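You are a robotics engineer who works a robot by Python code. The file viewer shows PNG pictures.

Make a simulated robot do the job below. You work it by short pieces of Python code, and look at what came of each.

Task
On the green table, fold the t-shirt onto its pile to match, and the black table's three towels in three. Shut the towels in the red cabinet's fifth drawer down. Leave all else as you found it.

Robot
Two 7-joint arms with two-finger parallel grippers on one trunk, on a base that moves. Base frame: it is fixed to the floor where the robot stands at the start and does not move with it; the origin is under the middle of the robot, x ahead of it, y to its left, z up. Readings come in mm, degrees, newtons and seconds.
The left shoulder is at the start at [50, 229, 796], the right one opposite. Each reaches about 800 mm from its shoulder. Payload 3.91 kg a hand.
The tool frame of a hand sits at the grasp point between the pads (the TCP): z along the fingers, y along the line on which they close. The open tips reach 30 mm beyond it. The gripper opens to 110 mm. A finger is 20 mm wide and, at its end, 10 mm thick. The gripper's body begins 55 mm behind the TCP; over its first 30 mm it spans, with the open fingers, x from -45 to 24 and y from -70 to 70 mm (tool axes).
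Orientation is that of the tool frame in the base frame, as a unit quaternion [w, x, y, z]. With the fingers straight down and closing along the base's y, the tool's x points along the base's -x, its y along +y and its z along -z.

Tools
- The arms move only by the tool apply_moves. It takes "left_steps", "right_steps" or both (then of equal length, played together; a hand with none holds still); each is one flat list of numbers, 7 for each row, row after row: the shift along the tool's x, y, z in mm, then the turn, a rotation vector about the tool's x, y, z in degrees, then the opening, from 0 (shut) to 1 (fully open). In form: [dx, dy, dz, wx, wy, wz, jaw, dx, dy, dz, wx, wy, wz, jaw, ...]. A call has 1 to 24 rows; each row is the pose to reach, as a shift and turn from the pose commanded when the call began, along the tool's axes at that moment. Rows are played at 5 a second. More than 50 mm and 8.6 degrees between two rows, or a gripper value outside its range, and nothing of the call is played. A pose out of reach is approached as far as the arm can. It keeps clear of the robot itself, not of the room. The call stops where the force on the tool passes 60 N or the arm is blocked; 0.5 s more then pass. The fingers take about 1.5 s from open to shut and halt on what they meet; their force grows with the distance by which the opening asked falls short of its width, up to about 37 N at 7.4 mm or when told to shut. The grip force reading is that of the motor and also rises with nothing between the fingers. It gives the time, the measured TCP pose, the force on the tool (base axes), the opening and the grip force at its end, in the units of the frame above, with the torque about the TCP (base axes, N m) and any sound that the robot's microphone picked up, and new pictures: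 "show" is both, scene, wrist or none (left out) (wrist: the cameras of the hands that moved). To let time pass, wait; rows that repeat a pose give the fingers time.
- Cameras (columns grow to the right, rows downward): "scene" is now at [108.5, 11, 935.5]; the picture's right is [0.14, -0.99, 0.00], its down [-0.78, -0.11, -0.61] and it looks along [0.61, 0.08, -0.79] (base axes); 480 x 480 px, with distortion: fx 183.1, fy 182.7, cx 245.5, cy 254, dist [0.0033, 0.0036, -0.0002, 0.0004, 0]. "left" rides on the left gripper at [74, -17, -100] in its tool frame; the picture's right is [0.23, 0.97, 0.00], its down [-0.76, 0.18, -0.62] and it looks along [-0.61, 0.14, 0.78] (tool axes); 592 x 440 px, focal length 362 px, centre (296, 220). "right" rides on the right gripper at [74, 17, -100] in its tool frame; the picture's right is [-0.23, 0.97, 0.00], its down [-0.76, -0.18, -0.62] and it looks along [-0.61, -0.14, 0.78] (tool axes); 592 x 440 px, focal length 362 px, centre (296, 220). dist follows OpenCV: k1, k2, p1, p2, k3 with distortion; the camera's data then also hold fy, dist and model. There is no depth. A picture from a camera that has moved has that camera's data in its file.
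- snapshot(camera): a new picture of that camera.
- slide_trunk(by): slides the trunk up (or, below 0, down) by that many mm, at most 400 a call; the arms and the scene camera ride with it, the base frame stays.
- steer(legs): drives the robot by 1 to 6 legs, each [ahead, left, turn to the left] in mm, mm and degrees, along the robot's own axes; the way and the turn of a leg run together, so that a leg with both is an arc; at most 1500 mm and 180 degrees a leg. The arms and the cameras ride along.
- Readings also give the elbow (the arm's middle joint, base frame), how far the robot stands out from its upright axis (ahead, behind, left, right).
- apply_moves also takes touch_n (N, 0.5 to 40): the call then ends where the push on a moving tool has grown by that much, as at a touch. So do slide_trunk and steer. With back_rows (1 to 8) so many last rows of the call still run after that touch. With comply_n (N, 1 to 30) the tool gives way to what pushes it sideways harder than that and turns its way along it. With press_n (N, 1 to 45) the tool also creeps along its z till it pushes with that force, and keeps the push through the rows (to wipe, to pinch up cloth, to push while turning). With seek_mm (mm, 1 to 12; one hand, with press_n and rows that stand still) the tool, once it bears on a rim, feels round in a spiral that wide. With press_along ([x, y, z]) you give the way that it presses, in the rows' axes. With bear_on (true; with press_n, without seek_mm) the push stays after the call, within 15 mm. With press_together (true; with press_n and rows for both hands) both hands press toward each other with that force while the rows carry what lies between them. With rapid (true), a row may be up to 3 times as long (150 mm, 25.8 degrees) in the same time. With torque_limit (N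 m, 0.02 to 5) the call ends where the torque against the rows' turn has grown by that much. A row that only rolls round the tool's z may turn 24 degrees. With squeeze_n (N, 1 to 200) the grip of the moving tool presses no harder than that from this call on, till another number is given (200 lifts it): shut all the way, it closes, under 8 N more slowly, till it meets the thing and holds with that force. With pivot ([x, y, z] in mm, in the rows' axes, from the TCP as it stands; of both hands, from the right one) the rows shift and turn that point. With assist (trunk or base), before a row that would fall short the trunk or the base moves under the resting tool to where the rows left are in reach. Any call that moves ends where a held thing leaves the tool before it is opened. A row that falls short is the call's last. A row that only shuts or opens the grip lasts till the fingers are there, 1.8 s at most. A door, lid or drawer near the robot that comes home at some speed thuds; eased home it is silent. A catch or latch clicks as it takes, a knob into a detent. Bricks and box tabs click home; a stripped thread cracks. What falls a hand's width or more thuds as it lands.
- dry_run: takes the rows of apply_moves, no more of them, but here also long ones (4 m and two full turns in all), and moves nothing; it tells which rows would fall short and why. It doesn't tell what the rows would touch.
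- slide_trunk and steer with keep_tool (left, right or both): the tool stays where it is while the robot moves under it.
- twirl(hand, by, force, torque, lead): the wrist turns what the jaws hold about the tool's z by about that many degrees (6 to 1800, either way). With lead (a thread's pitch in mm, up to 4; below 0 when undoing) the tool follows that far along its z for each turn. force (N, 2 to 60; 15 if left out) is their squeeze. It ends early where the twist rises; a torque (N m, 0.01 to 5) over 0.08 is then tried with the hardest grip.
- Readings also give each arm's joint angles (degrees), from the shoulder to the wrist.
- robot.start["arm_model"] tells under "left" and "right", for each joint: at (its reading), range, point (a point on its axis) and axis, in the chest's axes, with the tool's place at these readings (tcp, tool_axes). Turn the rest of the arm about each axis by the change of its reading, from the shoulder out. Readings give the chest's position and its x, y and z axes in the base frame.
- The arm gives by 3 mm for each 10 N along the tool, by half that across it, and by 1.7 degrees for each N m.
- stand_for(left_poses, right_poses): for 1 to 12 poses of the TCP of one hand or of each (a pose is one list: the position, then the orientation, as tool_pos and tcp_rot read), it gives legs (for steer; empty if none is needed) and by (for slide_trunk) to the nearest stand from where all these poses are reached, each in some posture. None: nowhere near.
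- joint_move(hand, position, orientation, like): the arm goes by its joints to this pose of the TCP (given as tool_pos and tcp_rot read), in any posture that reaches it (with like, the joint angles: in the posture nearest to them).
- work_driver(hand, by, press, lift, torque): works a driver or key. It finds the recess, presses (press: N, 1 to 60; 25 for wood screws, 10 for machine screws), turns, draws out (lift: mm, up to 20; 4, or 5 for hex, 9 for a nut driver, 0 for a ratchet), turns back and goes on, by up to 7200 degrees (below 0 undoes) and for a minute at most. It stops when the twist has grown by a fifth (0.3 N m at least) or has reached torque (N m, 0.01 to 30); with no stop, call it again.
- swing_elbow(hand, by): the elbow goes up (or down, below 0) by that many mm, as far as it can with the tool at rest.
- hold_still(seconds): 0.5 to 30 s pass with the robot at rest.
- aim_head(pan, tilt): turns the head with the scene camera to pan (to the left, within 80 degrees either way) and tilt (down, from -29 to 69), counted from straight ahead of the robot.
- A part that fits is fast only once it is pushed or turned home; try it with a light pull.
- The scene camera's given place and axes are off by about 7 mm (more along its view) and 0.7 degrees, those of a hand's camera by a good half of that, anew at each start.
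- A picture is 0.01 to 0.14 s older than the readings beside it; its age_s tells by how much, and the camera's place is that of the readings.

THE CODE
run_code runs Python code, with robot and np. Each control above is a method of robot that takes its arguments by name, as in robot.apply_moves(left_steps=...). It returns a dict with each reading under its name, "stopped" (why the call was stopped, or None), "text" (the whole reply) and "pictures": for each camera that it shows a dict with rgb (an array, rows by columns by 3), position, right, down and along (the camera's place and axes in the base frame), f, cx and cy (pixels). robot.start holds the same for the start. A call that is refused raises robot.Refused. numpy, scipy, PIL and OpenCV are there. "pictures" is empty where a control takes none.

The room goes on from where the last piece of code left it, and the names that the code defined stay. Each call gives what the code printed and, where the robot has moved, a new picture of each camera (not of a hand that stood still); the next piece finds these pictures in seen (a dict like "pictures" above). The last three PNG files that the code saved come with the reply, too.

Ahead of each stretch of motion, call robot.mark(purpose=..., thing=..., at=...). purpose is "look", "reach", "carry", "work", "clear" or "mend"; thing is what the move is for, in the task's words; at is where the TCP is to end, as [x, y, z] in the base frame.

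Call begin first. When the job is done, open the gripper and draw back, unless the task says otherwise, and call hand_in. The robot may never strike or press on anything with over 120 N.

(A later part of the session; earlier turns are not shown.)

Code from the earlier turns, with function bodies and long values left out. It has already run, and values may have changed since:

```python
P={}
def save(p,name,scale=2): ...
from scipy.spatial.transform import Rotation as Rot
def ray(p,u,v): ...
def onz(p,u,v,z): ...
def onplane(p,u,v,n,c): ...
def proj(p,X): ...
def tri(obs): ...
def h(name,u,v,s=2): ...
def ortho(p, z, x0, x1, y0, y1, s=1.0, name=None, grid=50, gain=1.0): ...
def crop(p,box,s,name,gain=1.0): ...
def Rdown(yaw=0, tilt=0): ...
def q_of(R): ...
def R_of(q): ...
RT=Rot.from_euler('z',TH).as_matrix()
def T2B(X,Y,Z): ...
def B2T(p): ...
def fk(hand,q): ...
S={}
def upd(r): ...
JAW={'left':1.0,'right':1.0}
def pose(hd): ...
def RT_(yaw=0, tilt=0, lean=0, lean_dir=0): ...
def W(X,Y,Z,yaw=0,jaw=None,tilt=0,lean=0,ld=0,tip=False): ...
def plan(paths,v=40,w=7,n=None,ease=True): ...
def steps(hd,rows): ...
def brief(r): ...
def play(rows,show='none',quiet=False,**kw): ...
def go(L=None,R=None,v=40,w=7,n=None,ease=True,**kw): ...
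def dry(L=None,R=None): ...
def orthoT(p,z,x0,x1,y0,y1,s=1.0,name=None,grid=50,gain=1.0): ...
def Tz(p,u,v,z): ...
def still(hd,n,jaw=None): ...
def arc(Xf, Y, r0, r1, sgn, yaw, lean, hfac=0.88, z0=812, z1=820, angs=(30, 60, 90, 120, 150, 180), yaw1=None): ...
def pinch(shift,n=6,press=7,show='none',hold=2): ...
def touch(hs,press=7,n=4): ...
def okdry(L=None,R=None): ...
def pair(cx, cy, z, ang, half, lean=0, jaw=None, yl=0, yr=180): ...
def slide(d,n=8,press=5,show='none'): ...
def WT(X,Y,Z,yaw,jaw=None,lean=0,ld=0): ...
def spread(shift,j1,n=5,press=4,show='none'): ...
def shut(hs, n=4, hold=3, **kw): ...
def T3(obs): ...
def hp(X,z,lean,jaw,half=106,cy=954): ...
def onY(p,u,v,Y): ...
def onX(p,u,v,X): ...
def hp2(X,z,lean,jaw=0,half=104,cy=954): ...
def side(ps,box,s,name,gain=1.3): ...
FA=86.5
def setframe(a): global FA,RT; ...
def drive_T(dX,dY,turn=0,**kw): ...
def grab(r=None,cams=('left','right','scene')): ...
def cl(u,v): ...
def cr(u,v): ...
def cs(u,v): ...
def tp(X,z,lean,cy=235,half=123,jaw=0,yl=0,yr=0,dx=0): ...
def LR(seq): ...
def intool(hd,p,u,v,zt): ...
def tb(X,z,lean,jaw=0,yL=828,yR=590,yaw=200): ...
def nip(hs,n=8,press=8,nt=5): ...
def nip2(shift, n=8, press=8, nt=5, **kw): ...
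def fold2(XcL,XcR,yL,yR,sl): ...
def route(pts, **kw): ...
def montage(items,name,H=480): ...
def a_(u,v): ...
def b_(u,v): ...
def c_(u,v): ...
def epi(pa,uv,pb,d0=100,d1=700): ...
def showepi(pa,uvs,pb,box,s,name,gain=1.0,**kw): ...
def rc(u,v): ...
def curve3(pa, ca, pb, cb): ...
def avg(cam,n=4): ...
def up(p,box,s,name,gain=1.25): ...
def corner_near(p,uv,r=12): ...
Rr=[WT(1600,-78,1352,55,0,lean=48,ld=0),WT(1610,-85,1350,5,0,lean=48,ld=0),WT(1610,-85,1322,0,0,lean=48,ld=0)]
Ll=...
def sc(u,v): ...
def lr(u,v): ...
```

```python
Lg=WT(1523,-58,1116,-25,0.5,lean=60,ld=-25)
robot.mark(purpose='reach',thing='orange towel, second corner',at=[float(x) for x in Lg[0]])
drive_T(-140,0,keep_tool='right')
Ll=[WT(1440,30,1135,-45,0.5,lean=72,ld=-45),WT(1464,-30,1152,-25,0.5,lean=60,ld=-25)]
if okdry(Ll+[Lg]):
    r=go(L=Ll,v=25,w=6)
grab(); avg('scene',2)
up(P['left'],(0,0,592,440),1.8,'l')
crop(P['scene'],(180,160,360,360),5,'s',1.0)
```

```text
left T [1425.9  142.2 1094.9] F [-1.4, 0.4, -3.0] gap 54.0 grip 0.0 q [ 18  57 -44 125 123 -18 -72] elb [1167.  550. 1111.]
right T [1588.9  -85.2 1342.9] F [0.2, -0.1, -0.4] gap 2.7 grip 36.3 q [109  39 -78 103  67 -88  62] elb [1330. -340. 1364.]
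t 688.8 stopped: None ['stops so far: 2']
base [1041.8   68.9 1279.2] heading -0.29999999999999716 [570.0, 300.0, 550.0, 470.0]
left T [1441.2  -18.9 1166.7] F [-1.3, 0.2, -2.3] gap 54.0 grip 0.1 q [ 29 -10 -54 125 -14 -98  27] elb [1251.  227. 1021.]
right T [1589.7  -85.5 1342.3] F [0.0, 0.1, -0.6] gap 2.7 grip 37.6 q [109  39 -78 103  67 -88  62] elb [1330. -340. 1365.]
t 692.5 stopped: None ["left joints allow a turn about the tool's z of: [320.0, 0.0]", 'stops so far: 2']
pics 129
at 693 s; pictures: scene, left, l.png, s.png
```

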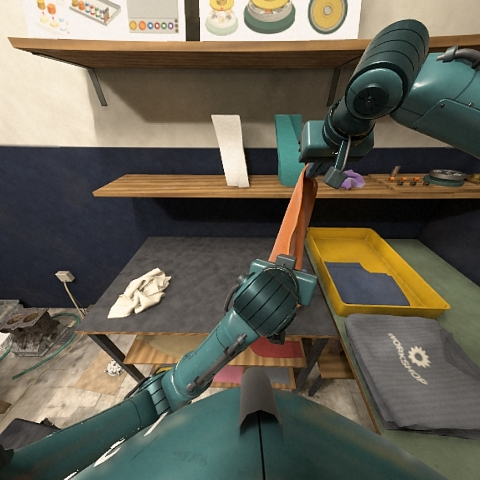

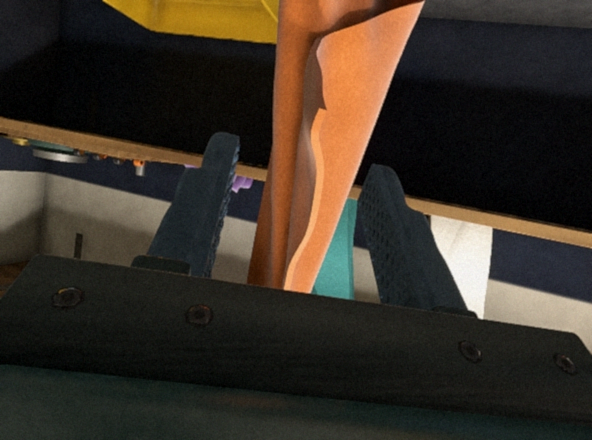

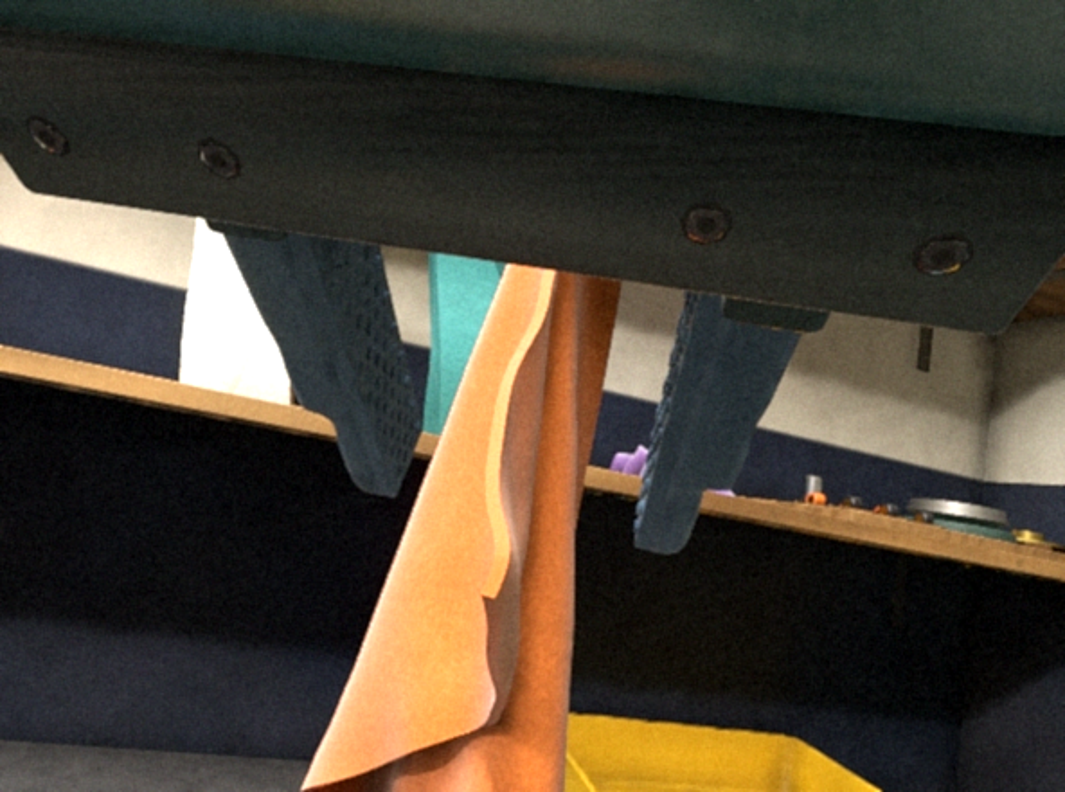

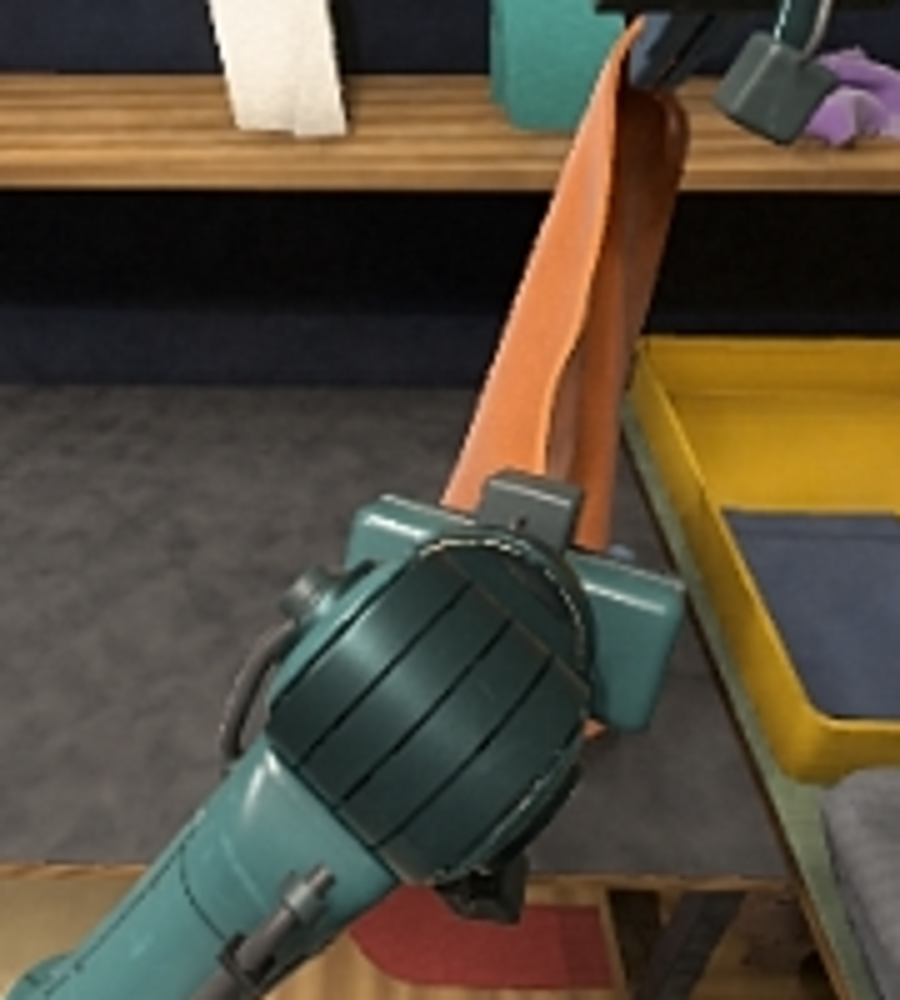

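```python
X,e=tri([(P['left'],*lr(492,597)),(P['left128'],*lr(892,645))]); print(B2T(X),e)
p,R=pose('left'); print(R.T@(X-p))
print(curve3(P['left128'],[lr(860,612),lr(825,565),lr(790,515)],P['left'],[lr(492,597),lr(503,555),lr(492,500),lr(493,440),lr(505,385),lr(540,320)]))
print(curve3(P['left128'],[lr(850,675),lr(800,705),lr(740,740)],P['left'],[lr(485,597),lr(487,660),lr(496,700),lr(488,725),lr(400,760)]))
```

```text
[1494.5  -35.3 1119.1] [3.3, 3.3]
[13.7  7.9 71.5]
[[1504.  -37. 1128.    0.]
 [1516.  -35. 1145.    0.]
 [1529.  -34. 1166.    0.]]
[[1508.  -40. 1104.    0.]
 [1525.  -48. 1093.    0.]
 [1548.  -59. 1079.    0.]]
at 693 s; pictures: none, as the robot has not moved
```

```python
Lg=WT(1525,-47,1114,-25,0.5,lean=60,ld=-25)
r=go(L=[WT(1490,-33,1134,-25,0.5,lean=60,ld=-25),Lg],v=16,w=6,show='wrist')
grab(r,cams=('left',))
up(P['left'],(0,0,592,440),1.8,'l')
```

```text
left T [1501.2  -36.  1128.7] F [-1.7, -0.1, -1.8] gap 54.0 grip 0.1 q [ 30  -9 -50 112 -11 -85  28] elb [1257.  235. 1022.]
right T [1589.6  -85.6 1342.3] F [0.0, 0.1, -0.5] gap 2.7 grip 37.0 q [109  39 -78 103  67 -88  62] elb [1330. -340. 1365.]
t 694.8 stopped: None ["left joints allow a turn about the tool's z of: [320.0, -10.0]", 'stops so far: 2']
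pics 130
at 695 s; pictures: scene, left, l.png
```

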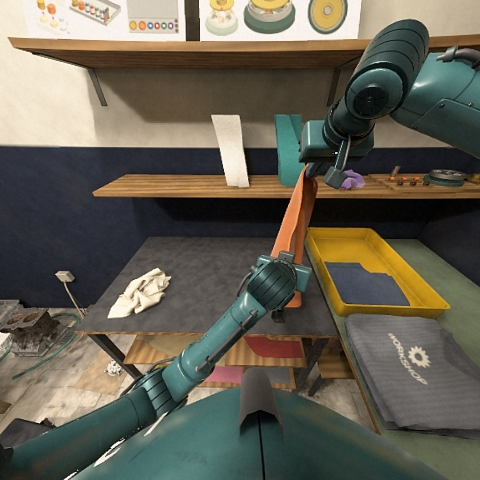

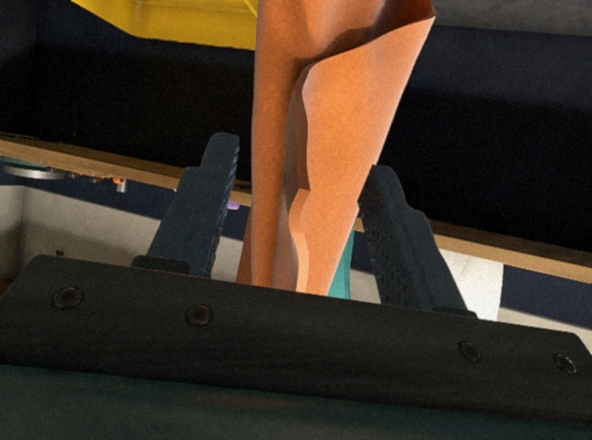

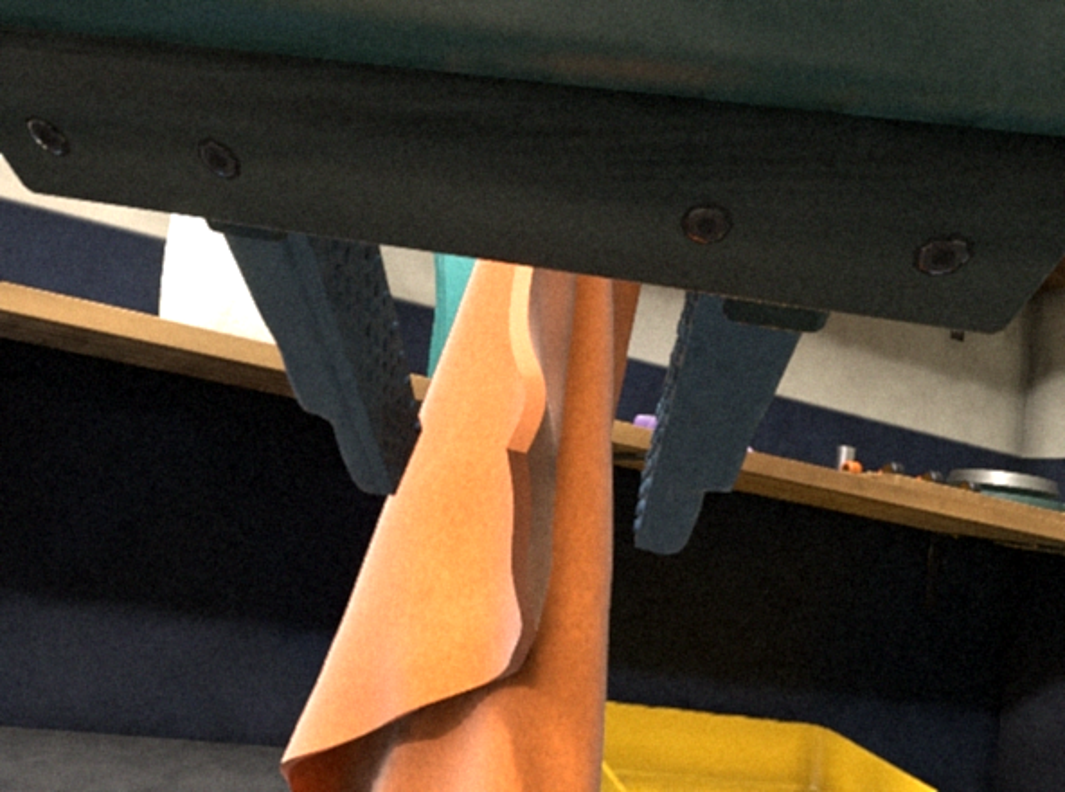

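```python
X,e=tri([(P['left'],*lr(518,452)),(P['left129'],*lr(492,597))]); print(B2T(X),e)
p,R=pose('left'); c=R.T@(X-p); print(c)
if c[2]<10 and -5<c[0]<25:
    r=shut(['left'],n=4,hold=3,show='wrist'); grab(r,cams=('left',))
    up(P['left'],(0,0,592,440),1.8,'l')
```

```text
[1500.   -34.9 1121.4] [0.9, 0.9]
[7.1 0.5 2.3]
left T [1501.   -35.6 1128.9] F [-1.6, 0.1, -2.3] gap 2.7 grip 36.6 q [ 30  -9 -50 112 -11 -85  28] elb [1257.  235. 1022.]
right T [1589.6  -85.6 1342.4] F [0.0, 0.1, -0.4] gap 2.7 grip 37.3 q [109  39 -78 103  67 -88  62] elb [1330. -340. 1365.]
t 696.6 stopped: None ["left joints allow a turn about the tool's z of: [320.0, -10.0]", 'stops so far: 2']
pics 131
at 697 s; pictures: scene, left, l.png
```

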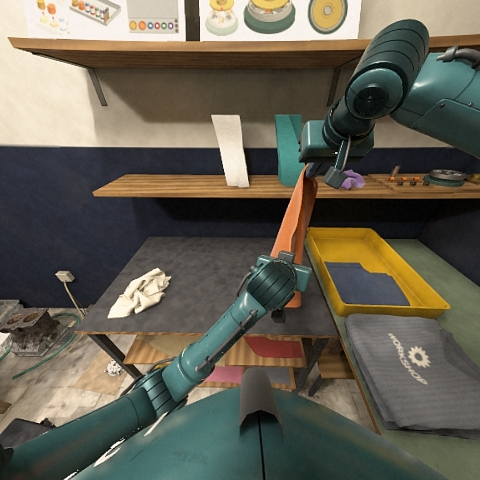

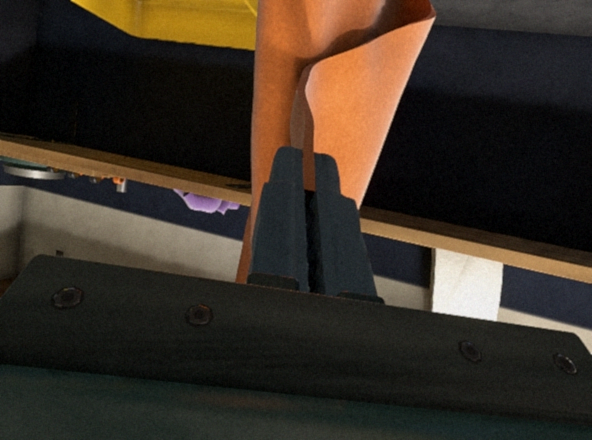

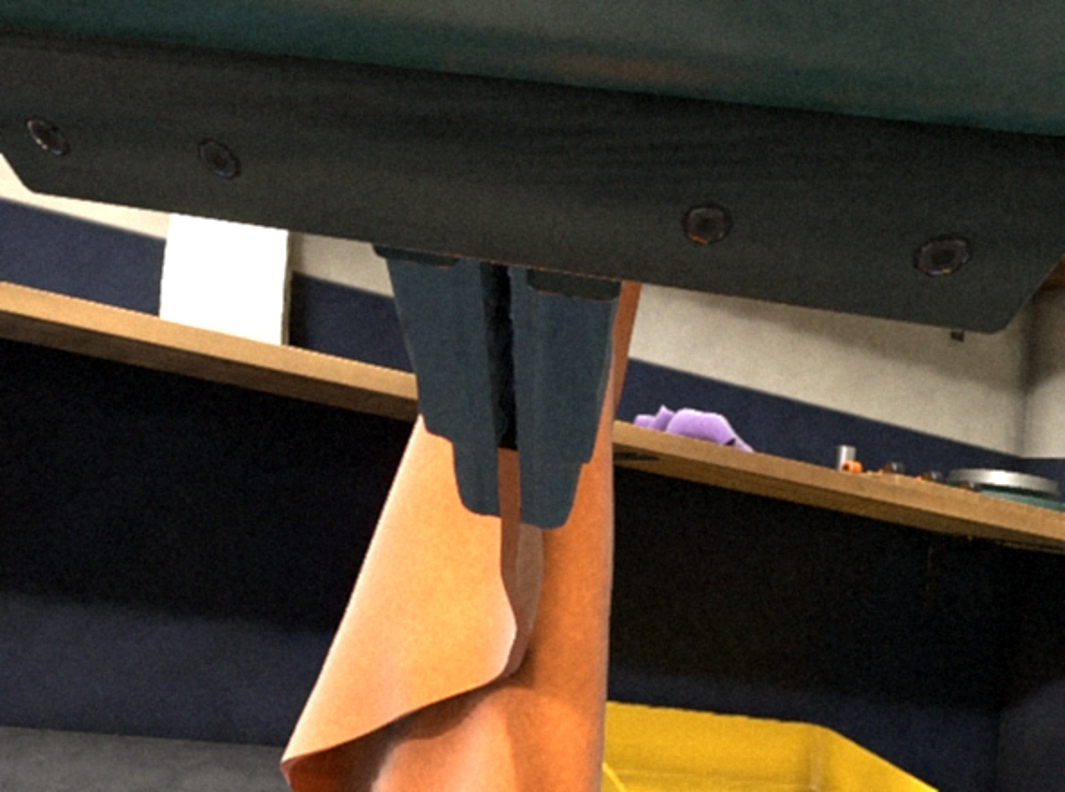

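```python
Ll=[WT(1500,40,1160,-45,0,lean=56,ld=-20),WT(1470,130,1230,-68,0,lean=52,ld=-10),WT(1440,195,1300,-90,0,lean=46,ld=0)]
Rr=[WT(1560,-80,1335,30,0,lean=48,ld=0),WT(1495,-68,1325,60,0,lean=47,ld=0),WT(1440,-57,1300,90,0,lean=46,ld=0)]
for a,b in zip(Ll,Rr): print(np.linalg.norm((a[0]+30*a[1][:,2])-(b[0]+30*b[1][:,2])))
if okdry(Ll,Rr):
    robot.mark(purpose='carry',thing='orange towel',at=[float(x) for x in Ll[-1][0]])
    r=go(Ll,Rr,v=20,w=6,show='both'); grab(r)
    save(P['scene'],'s',2); save(P['left'],'l',1.3); save(P['right'],'r',1.3)
```

```text
220.51077071199947
221.0294098078353
251.99999999999997
left T [1419.4  194.1 1322. ] F [-1.3, -0.1, -1.9] gap 2.7 grip 37.4 q [ 105   37  -61  133   78 -113   -2] elb [1344.  471. 1355.]
right T [1418.6  -57.2 1321. ] F [0.1, 0.0, 0.0] gap 2.7 grip 37.5 q [121  42 -78 134  83 -98   0] elb [1297. -354. 1409.]
t 700.7 stopped: None ["left joints allow a turn about the tool's z of: [170.0, -170.0]", "right joints allow a turn about the tool's z of: [170.0, -170.0]", 'stops so far: 2']
pics 132
at 701 s; pictures: scene, right, left, s.png, l.png, r.png
```

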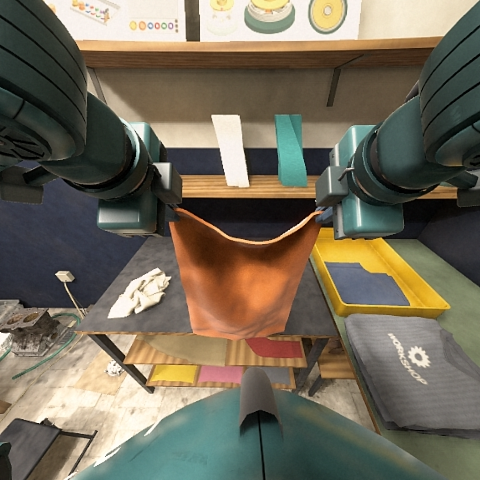

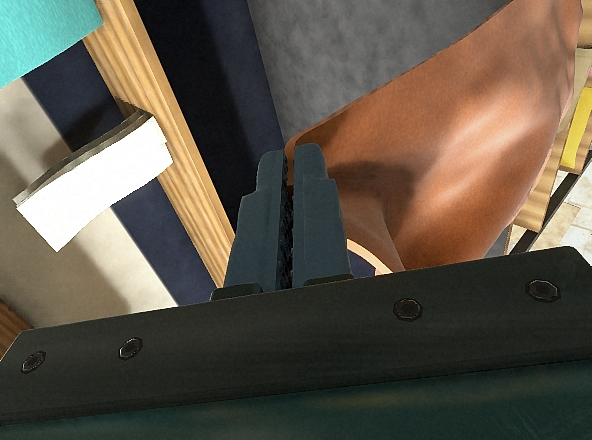

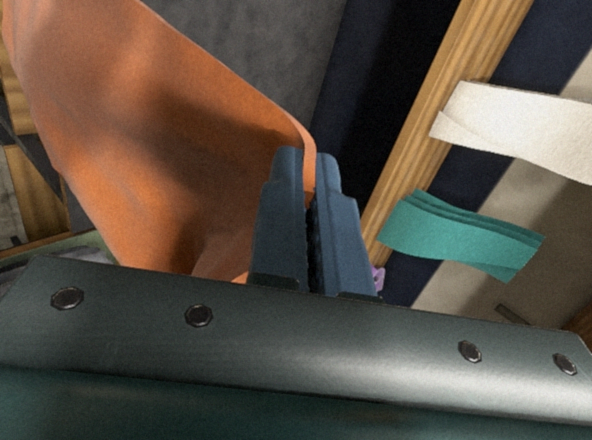

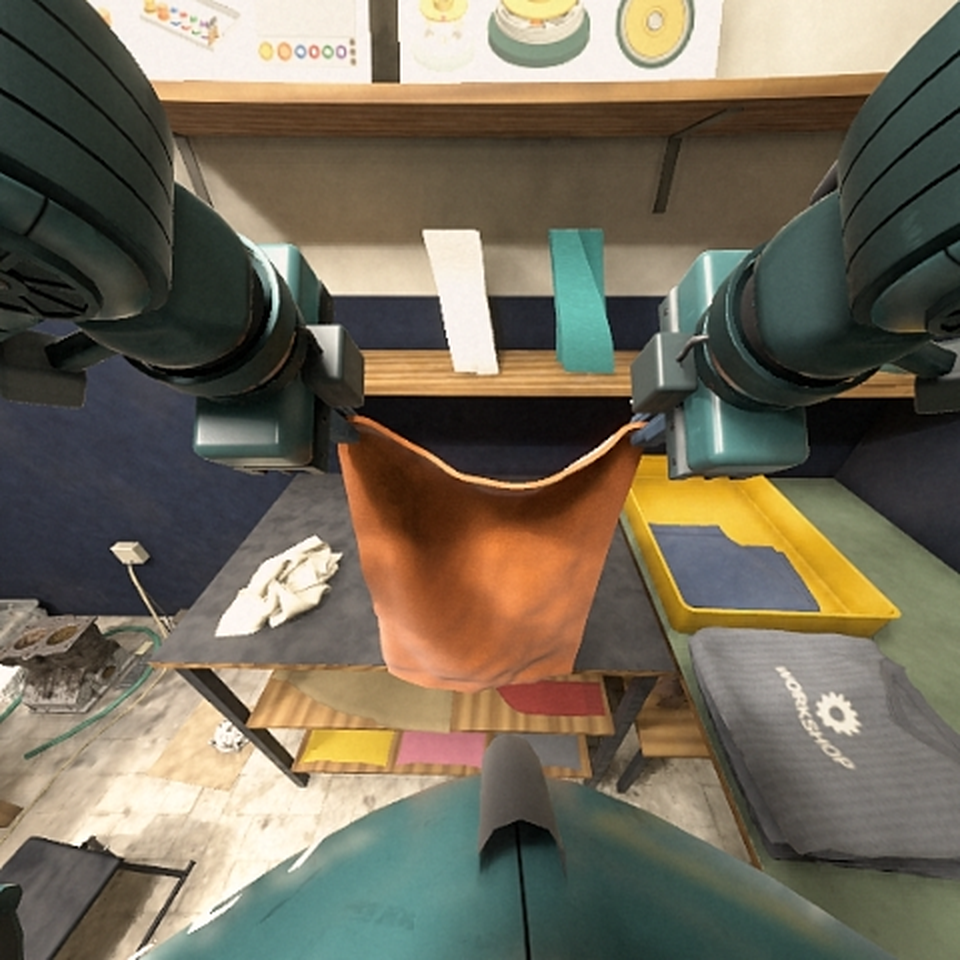

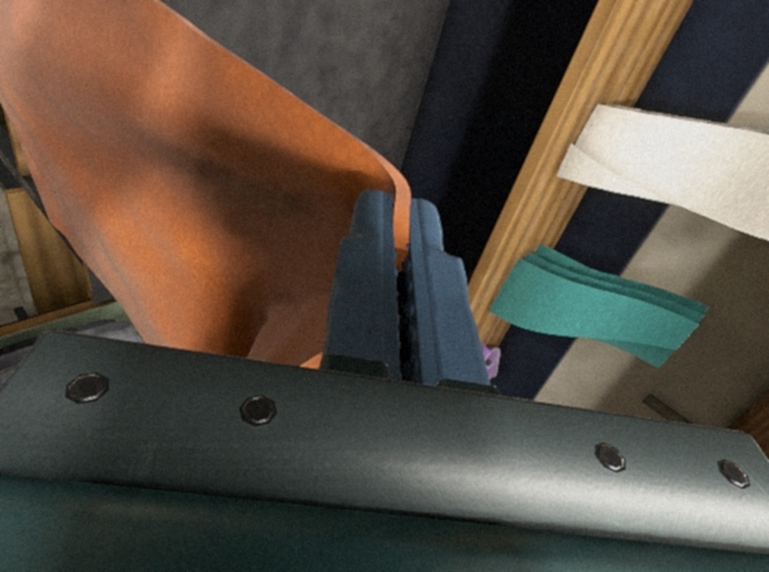

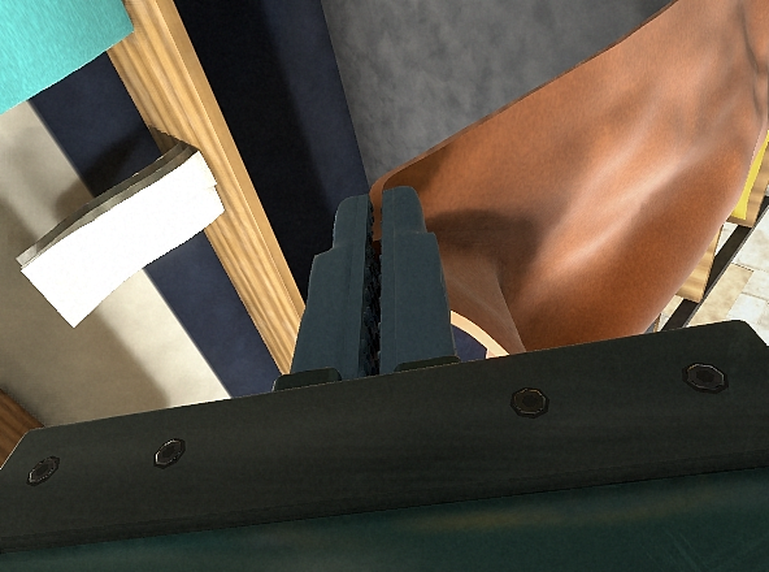

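```python
pts=[(352,417),(400,440),(450,470),(490,483),(520,487),(555,478),(590,452),(640,425)]
E=np.array([onX(P['scene'],u/2,v/2+3,1432) for u,v in pts]) if 'onX' in globals() else None
print(E.round()); print(np.linalg.norm(np.diff(E,axis=0),axis=1).sum(), np.linalg.norm(E[0]-E[-1]))
setframe(-3.5)
robot.mark(purpose='carry',thing='orange towel',at=[float(x) for x in T2B(190,725,1320)])
r=route([(-190,728,0)])
grab(r); save(P['scene'],'s',2)
```

```text
[[1432.  176. 1316.]
 [1432.  142. 1296.]
 [1432.  103. 1267.]
 [1432.   69. 1253.]
 [1432.   42. 1249.]
 [1432.   12. 1258.]
 [1432.  -14. 1284.]
 [1432.  -50. 1309.]]
264.0305042671907 226.10838109190027
left T [ 186.3  850.8 1322. ] F [-0.1, 0.9, -1.9] gap 2.7 grip 36.9 q [ 105   37  -61  133   78 -113   -2] elb [ 118. 1129. 1355.]
right T [ 177.9  599.8 1321. ] F [-0.1, 0.0, -0.1] gap 2.7 grip 37.3 q [121  42 -78 134  83 -98   0] elb [  48.  306. 1409.]
t 705.8 stopped: None ['stops so far: 2', 'cut short: leg 1']
base [-193.   739.3 1279.9] heading -2.0999999999999996 [400.0, 300.0, 470.0, 490.0]
pics 133
at 706 s; pictures: scene, right, left, s.png
```

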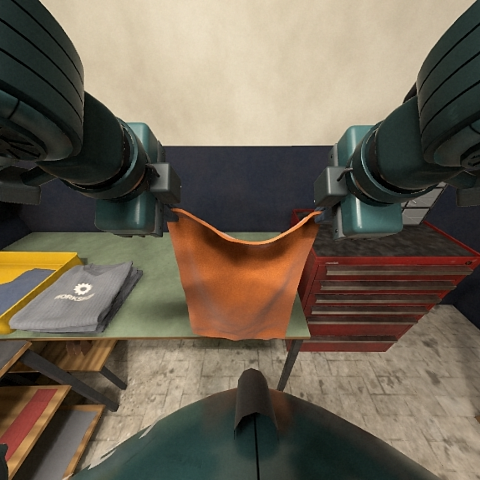

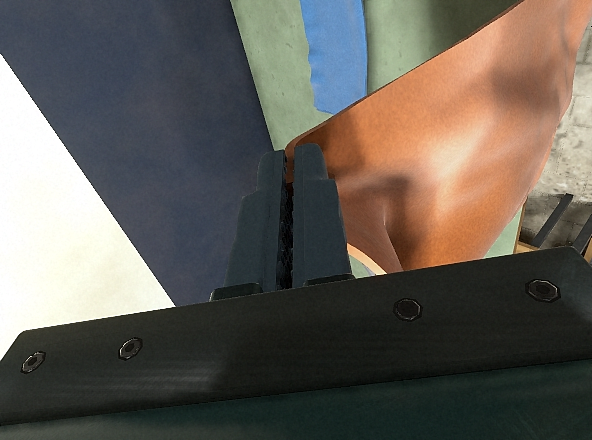

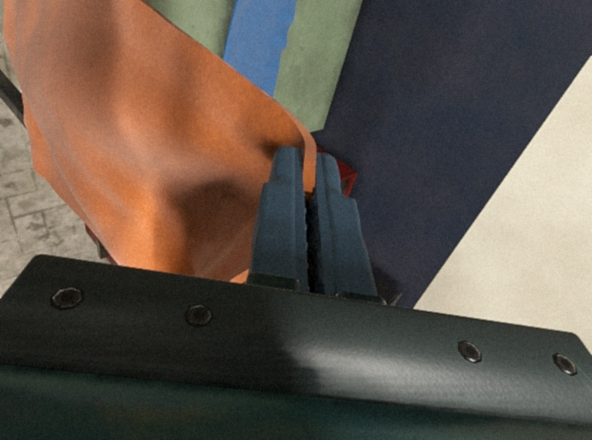

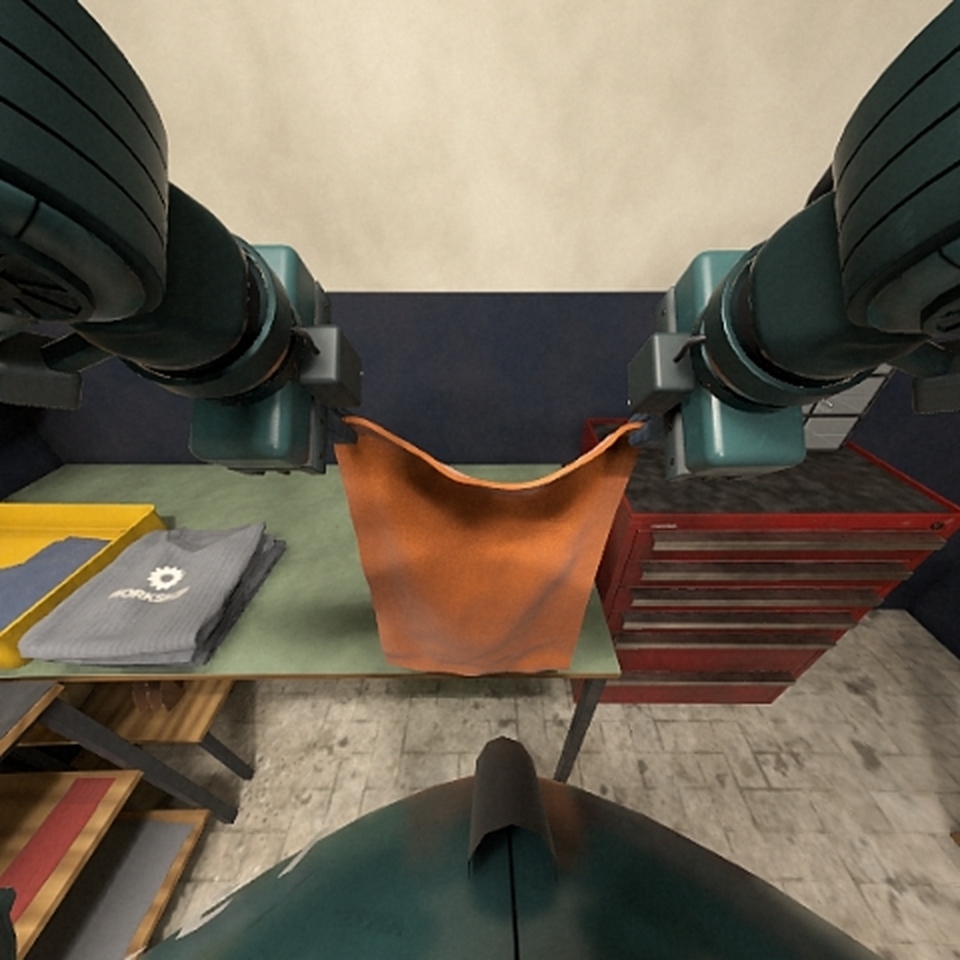

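```python
avg('scene',3)
orthoT(P['scene'],810,150,950,400,1600,0.8,'o',100)
for uv in [(100,675),(300,676),(590,674),(620,674)]: print(Tz(P['scene'],uv[0]/2,uv[1]/2,810))
print(Tz(P['right'],318,108,812),Tz(P['right'],366,103,812))
crop(P['scene'],(270,220,480,370),5,'c',1.3)
```

```text
[ 281.6 1407.   810. ]
[ 265.3 1057.9  810. ]
[250.8 548.1 810. ]
[249.  495.2 810. ]
[714.9 839.1 812. ] [569.5 814.3 812. ]
at 709 s; pictures: o.png, c.png
```

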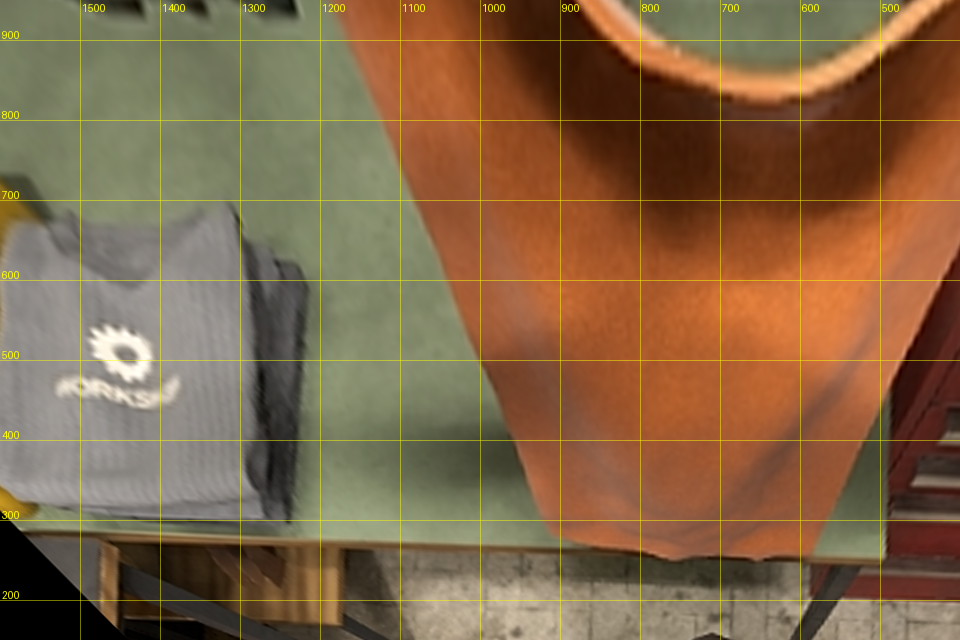

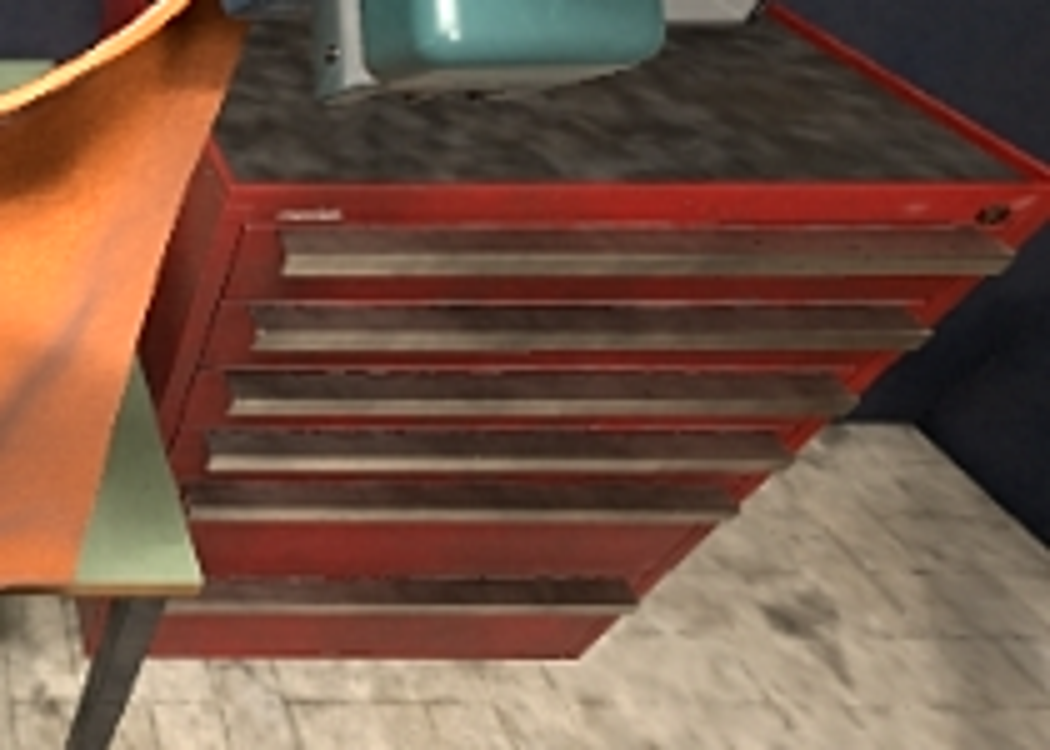

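```python
OFF=np.zeros(3)
def setframe(a,off=(0,0)):
    global RT,FA,OFF
    FA=a; RT=Rot.from_euler('z',a,degrees=True).as_matrix(); OFF=np.array([off[0],off[1],0.])
def T2B(X,Y,Z): return RT@(np.array([X,Y,Z],float)-OFF)
def B2T(p): return RT.T@np.array(p,float)+OFF
def D2B(X,Y,Z=0): return RT@np.array([X,Y,Z],float)
def orthoT(p,z,x0,x1,y0,y1,s=1.0,name=None,grid=50,gain=1.0):
    q=dict(p)
    for k in('right','down','along'): q[k]=RT.T@np.array(p[k])
    q['position']=B2T(p['position'])
    return ortho(q,z,x0,x1,y0,y1,s,name,grid,gain)
def onX(p,u,v,X):
    o,w=ray(p,u,v); o=B2T(o); w=RT.T@w; return (o+w*(X-o[0])/w[0]).round(0)
def onY(p,u,v,Y):
    o,w=ray(p,u,v); o=B2T(o); w=RT.T@w; return (o+w*(Y-o[1])/w[1]).round(0)
def nip2(shift,n=8,press=8,nt=5,**kw):
    hs=list(shift); play({hd:still(hd,nt) for hd in hs},press_n=press,quiet=True,**kw)
    rows={}
    for hd,s in shift.items():
        p,R0=pose(hd); j0=JAW[hd]; d=D2B(s[0],s[1],0)
        js=list(np.linspace(j0,0.12,n+1)[1:])
        rows[hd]=[(p+d*(j0-j)/(j0-0.05),R0,j) for j in js]+[(p+d*0.93,R0,0.0),(p+d,R0,0.0),(p+d*1.04,R0,0.0)]
    r=play(rows,press_n=press,**kw)
    return all(S[hd+'_finger_gap']>1.2 for hd in hs)
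def slide(d,n=8,press=5,show='none'):
    rows={}
    for hd,s in d.items():
        p,R=pose(hd); dd=D2B(s[0],s[1],0)
        u=np.arange(1,n+1)/n; u=u*u*(3-2*u)
        rows[hd]=[(p+dd*x,R,JAW[hd]) for x in u]
    return play(rows,press_n=press,show=show)
setframe(-5.4)
for uv in [(100,675),(300,676),(590,674),(620,674)]: print(Tz(P['scene'],uv[0]/2,uv[1]/2,810))
crop(P['right'],(470,150,592,270),7,'r'); crop(P['left'],(0,0,150,270),4,'l')
```

```text
[ 234.8 1415.5  810. ]
[ 230.  1066.1  810. ]
[232.5 556.1 810. ]
[232.5 503.2 810. ]
at 709 s; pictures: r.png, l.png
```

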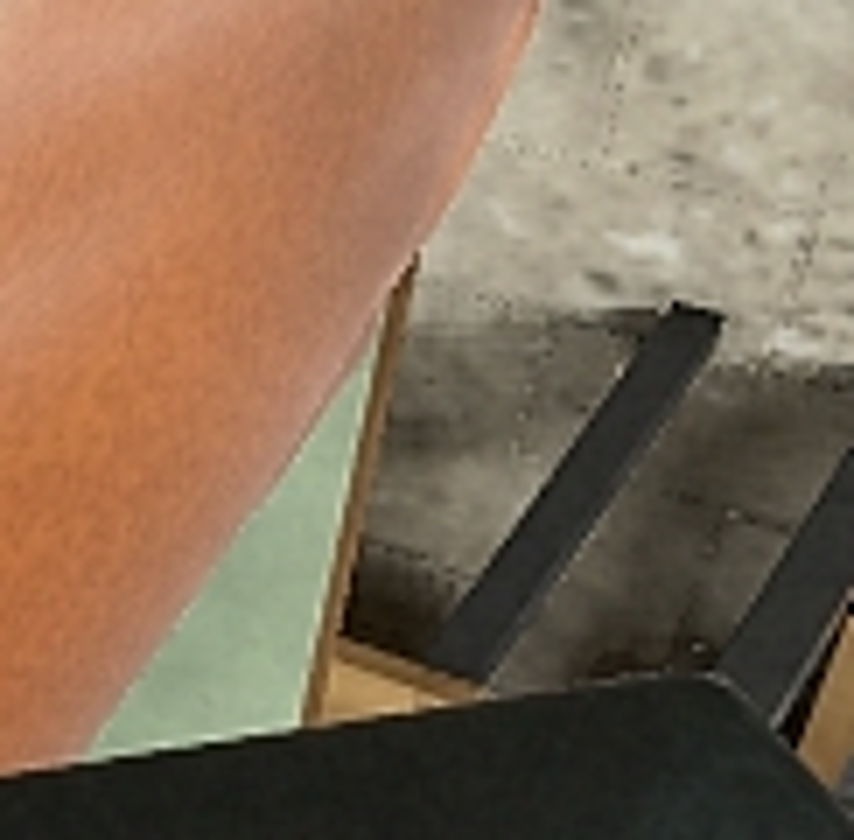

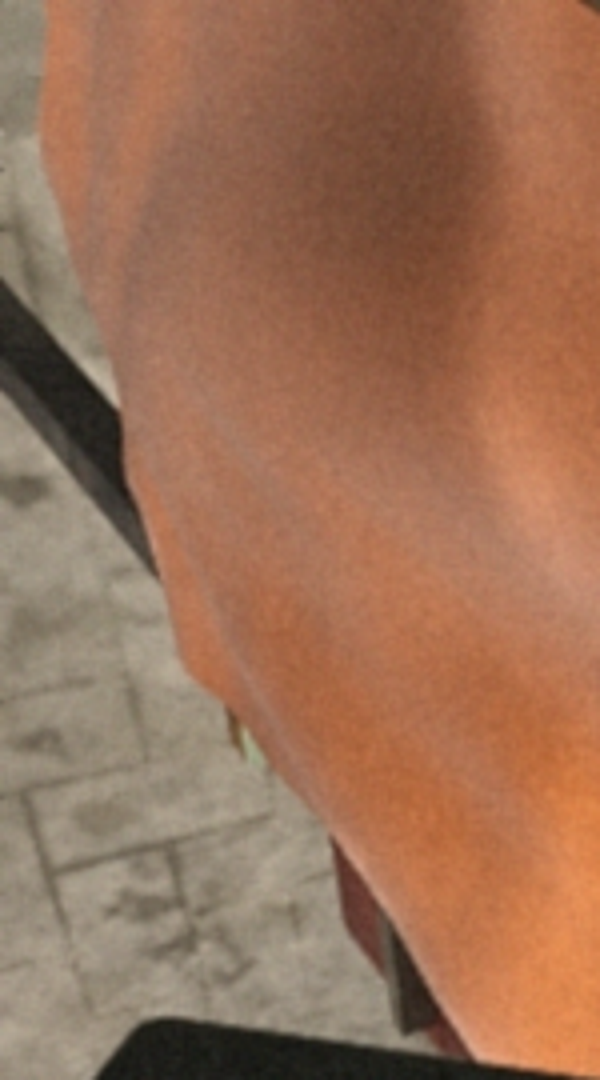

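```python
print(Tz(P['right'],470+385/7,150+310/7,800),Tz(P['right'],470+303/7,150+720/7,800),Tz(P['left'],247/4,762/4,800))
print(Tz(P['right'],318,108,812),Tz(P['right'],366,103,812))
brief({'text':'','stopped':None})
```

```text
[229.1 964.6 800. ] [ 228.8 1107.3  800. ] [224.1 504.6 800. ]
[686.7 862.4 812. ] [542.2 832.8 812. ]
left T [ 158.   856.5 1322. ] F [-0.1, 0.9, -1.9] gap 2.7 grip 36.9 q [ 105   37  -61  133   78 -113   -2] elb [  81. 1133. 1355.]
right T [ 157.9  605.3 1321. ] F [-0.1, 0.0, -0.1] gap 2.7 grip 37.3 q [121  42 -78 134  83 -98   0] elb [  38.  308. 1409.]
t 705.8 stopped: None ['']
at 709 s; pictures: none, as the robot has not moved
```

```python
setframe(-5.4,(29,-9))
def hold2(X,z,lean,cy=725,half=135,jaw=0): return (WT(X,cy+half,z,-90,jaw,lean=lean),WT(X,cy-half,z,90,jaw,lean=lean))
robot.mark(purpose='carry',thing='orange towel',at=[float(x) for x in hold2(560,965,45)[0][0]])
r=upd(robot.slide_trunk(by=-140)); 
drive_T(62,0)
Ll,Rr=LR([hold2(330,1070,46,half=132),hold2(450,1000,45),hold2(555,965,45)])
if okdry(Ll,Rr):
    r=go(Ll,Rr,v=24,w=6,show='both'); grab(r); avg('scene',3)
    save(P['scene'],'s',2); orthoT(P['scene'],810,150,800,400,1100,1.3,'o',50); save(P['right'],'r',1.3)
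```

```text
left T [ 250.3  847.2 1181.8] F [0.1, 1.4, -1.8] gap 2.7 grip 37.1 q [ 105   37  -61  133   78 -113   -2] elb [ 172. 1123. 1215.]
right T [ 250.2  596.2 1180.9] F [0.2, 0.0, 0.1] gap 2.7 grip 36.4 q [121  42 -78 134  83 -98   0] elb [ 129.  299. 1270.]
t 712.2 stopped: None ['stops so far: 2']
base [-122.6  718.7 1140.1] heading -0.09999999999999964 [410.0, 300.0, 470.0, 480.0]
left T [533.2 859.7 986.9] F [-0.5, 1.3, -1.7] gap 2.7 grip 36.9 q [ 85  30 -85  83  47 -66 -29] elb [ 204. 1088. 1115.]
right T [533.9 590.3 986. ] F [-0.2, 0.1, 0.1] gap 2.7 grip 37.1 q [ 93  28 -98  82  53 -60 -23] elb [ 206.  362. 1152.]
t 716.2 stopped: None ["left joints allow a turn about the tool's z of: [160.0, -260.0]", "right joints allow a turn about the tool's z of: [260.0, -170.0]", 'stops so far: 2']
pics 134
at 717 s; pictures: scene, right, left, s.png, o.png, r.png
```

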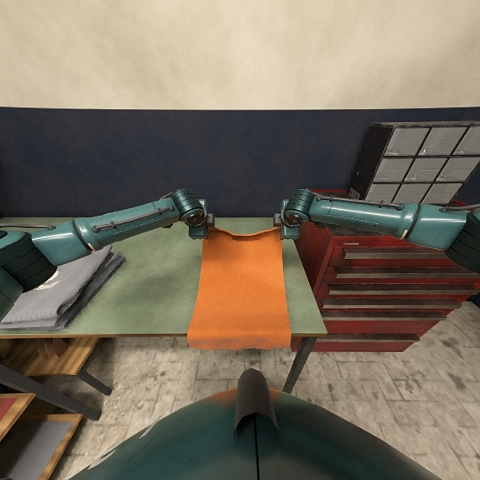

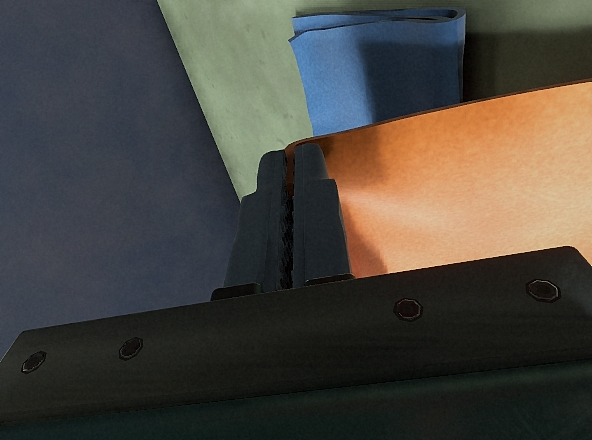

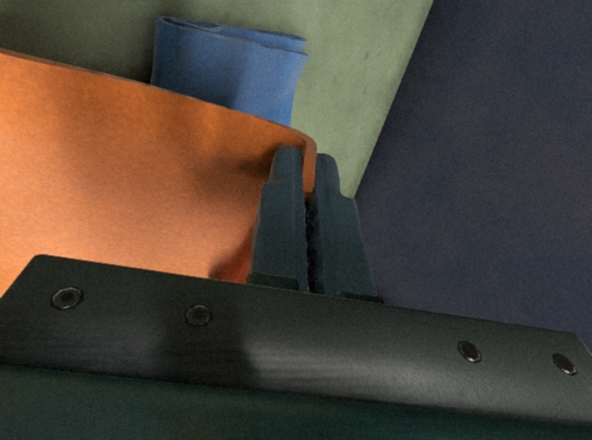

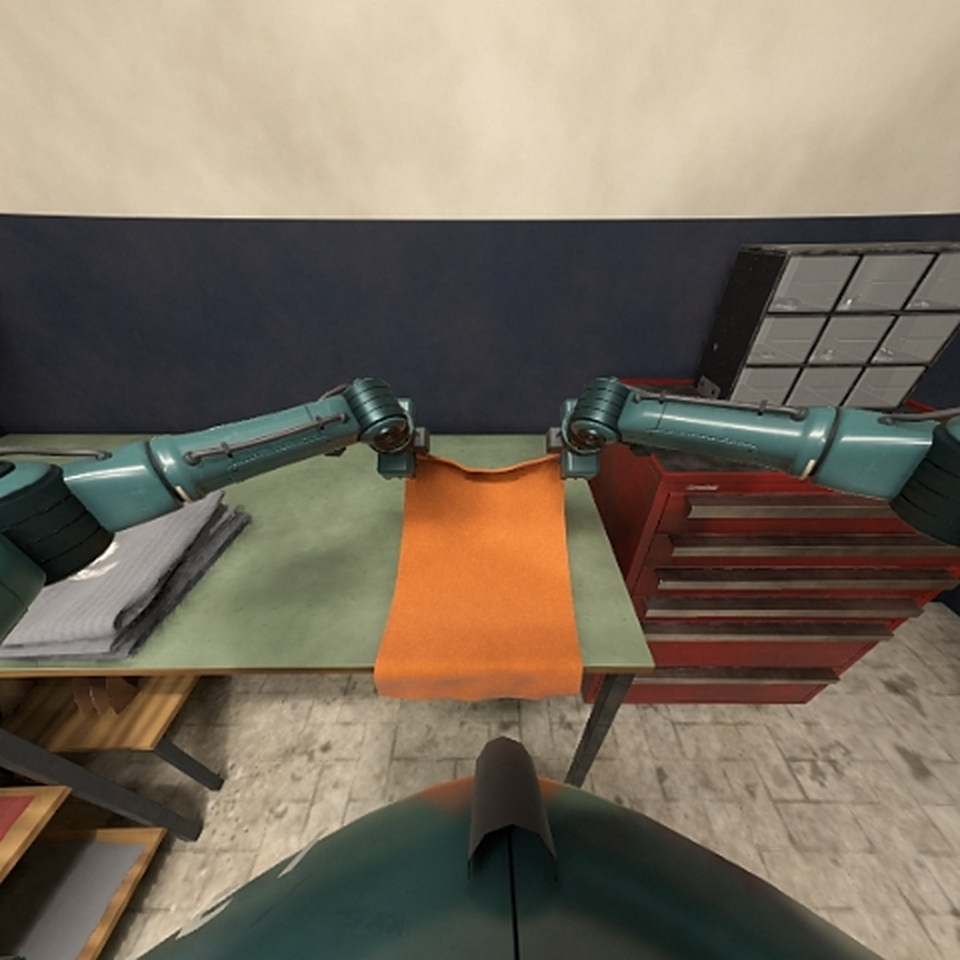

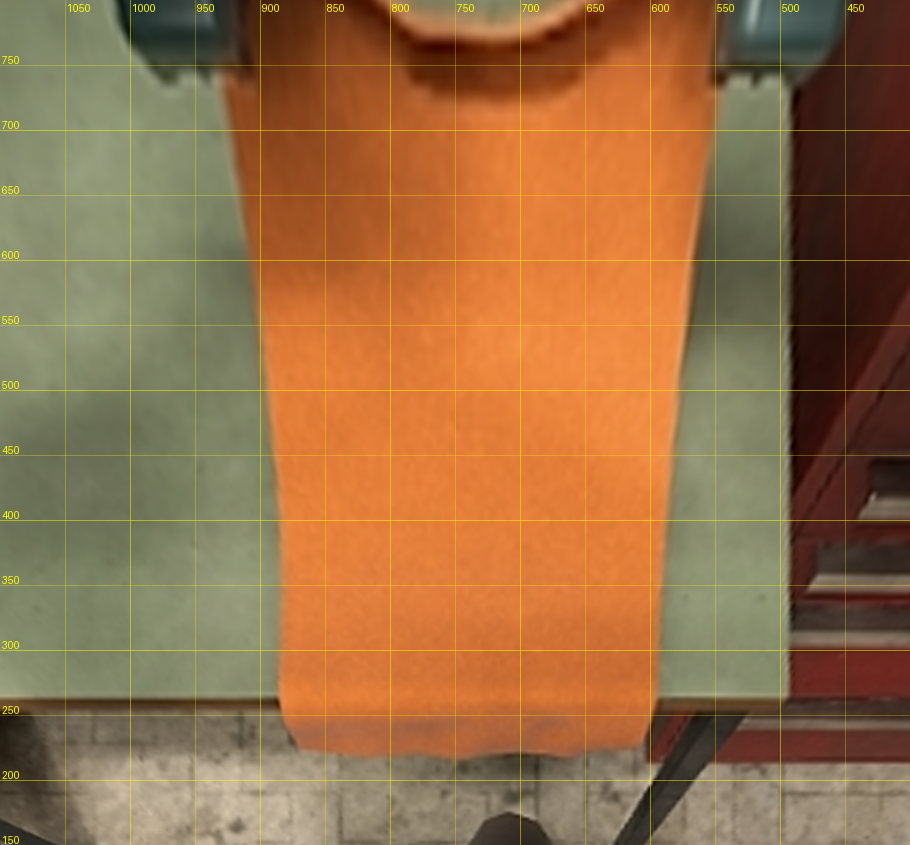

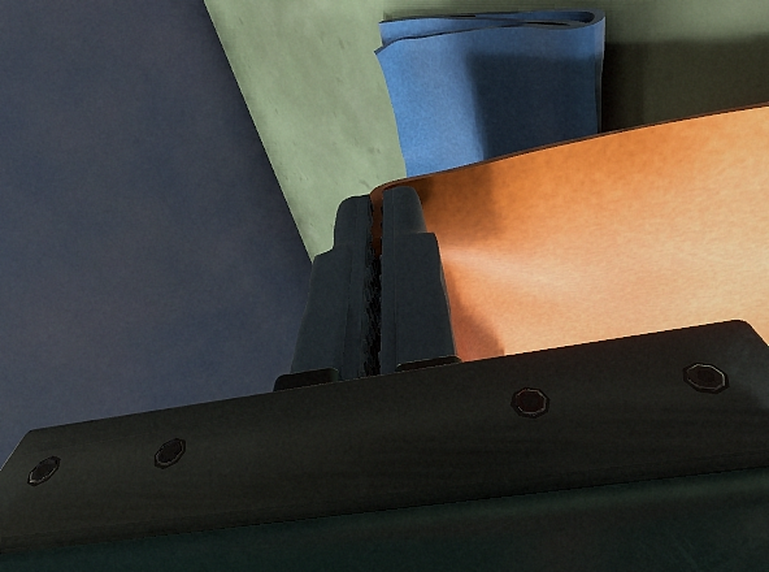

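```python
def hold3(X,z,lean,jaw=0,dx=4,cy=732,half=135): return (WT(X+dx,cy+half,z,-90,jaw,lean=lean),WT(X-dx,cy-half,z,90,jaw,lean=lean))
L1,R1=LR([hold3(580,955,45,dx=0,cy=728)])
L2,R2=LR([hold3(565,925,45,dx=2,cy=731),hold3(515,912,45,cy=735),hold3(455,875,45,cy=737),hold3(410,828,46,cy=738)])
if okdry(L1+L2,R1+R2):
    robot.mark(purpose='work',thing='orange towel, first fold',at=[float(x) for x in L2[-1][0]])
    r=go(L1+L2,R1+R2,v=16,w=6,show='both'); grab(r); avg('scene',3)
    orthoT(P['scene'],812,150,800,400,1100,1.3,'o',50); save(P['left'],'l',1.3); save(P['right'],'r',1.3)
```

```text
left T [392.2 872.7 849.1] F [-0.2, 1.2, -1.7] gap 2.7 grip 36.3 q [ 67  43 -94 112  20 -70  -4] elb [ 149. 1145. 1046.]
right T [383.8 602.5 849.6] F [0.0, -0.1, -0.1] gap 2.7 grip 37.3 q [  78   36 -107  112   24  -70    6] elb [ 180.  327. 1081.]
t 721.6 stopped: None ["left joints allow a turn about the tool's z of: [210.0, -250.0]", "right joints allow a turn about the tool's z of: [240.0, -210.0]", 'stops so far: 2']
pics 135
at 722 s; pictures: scene, right, left, o.png, l.png, r.png
```

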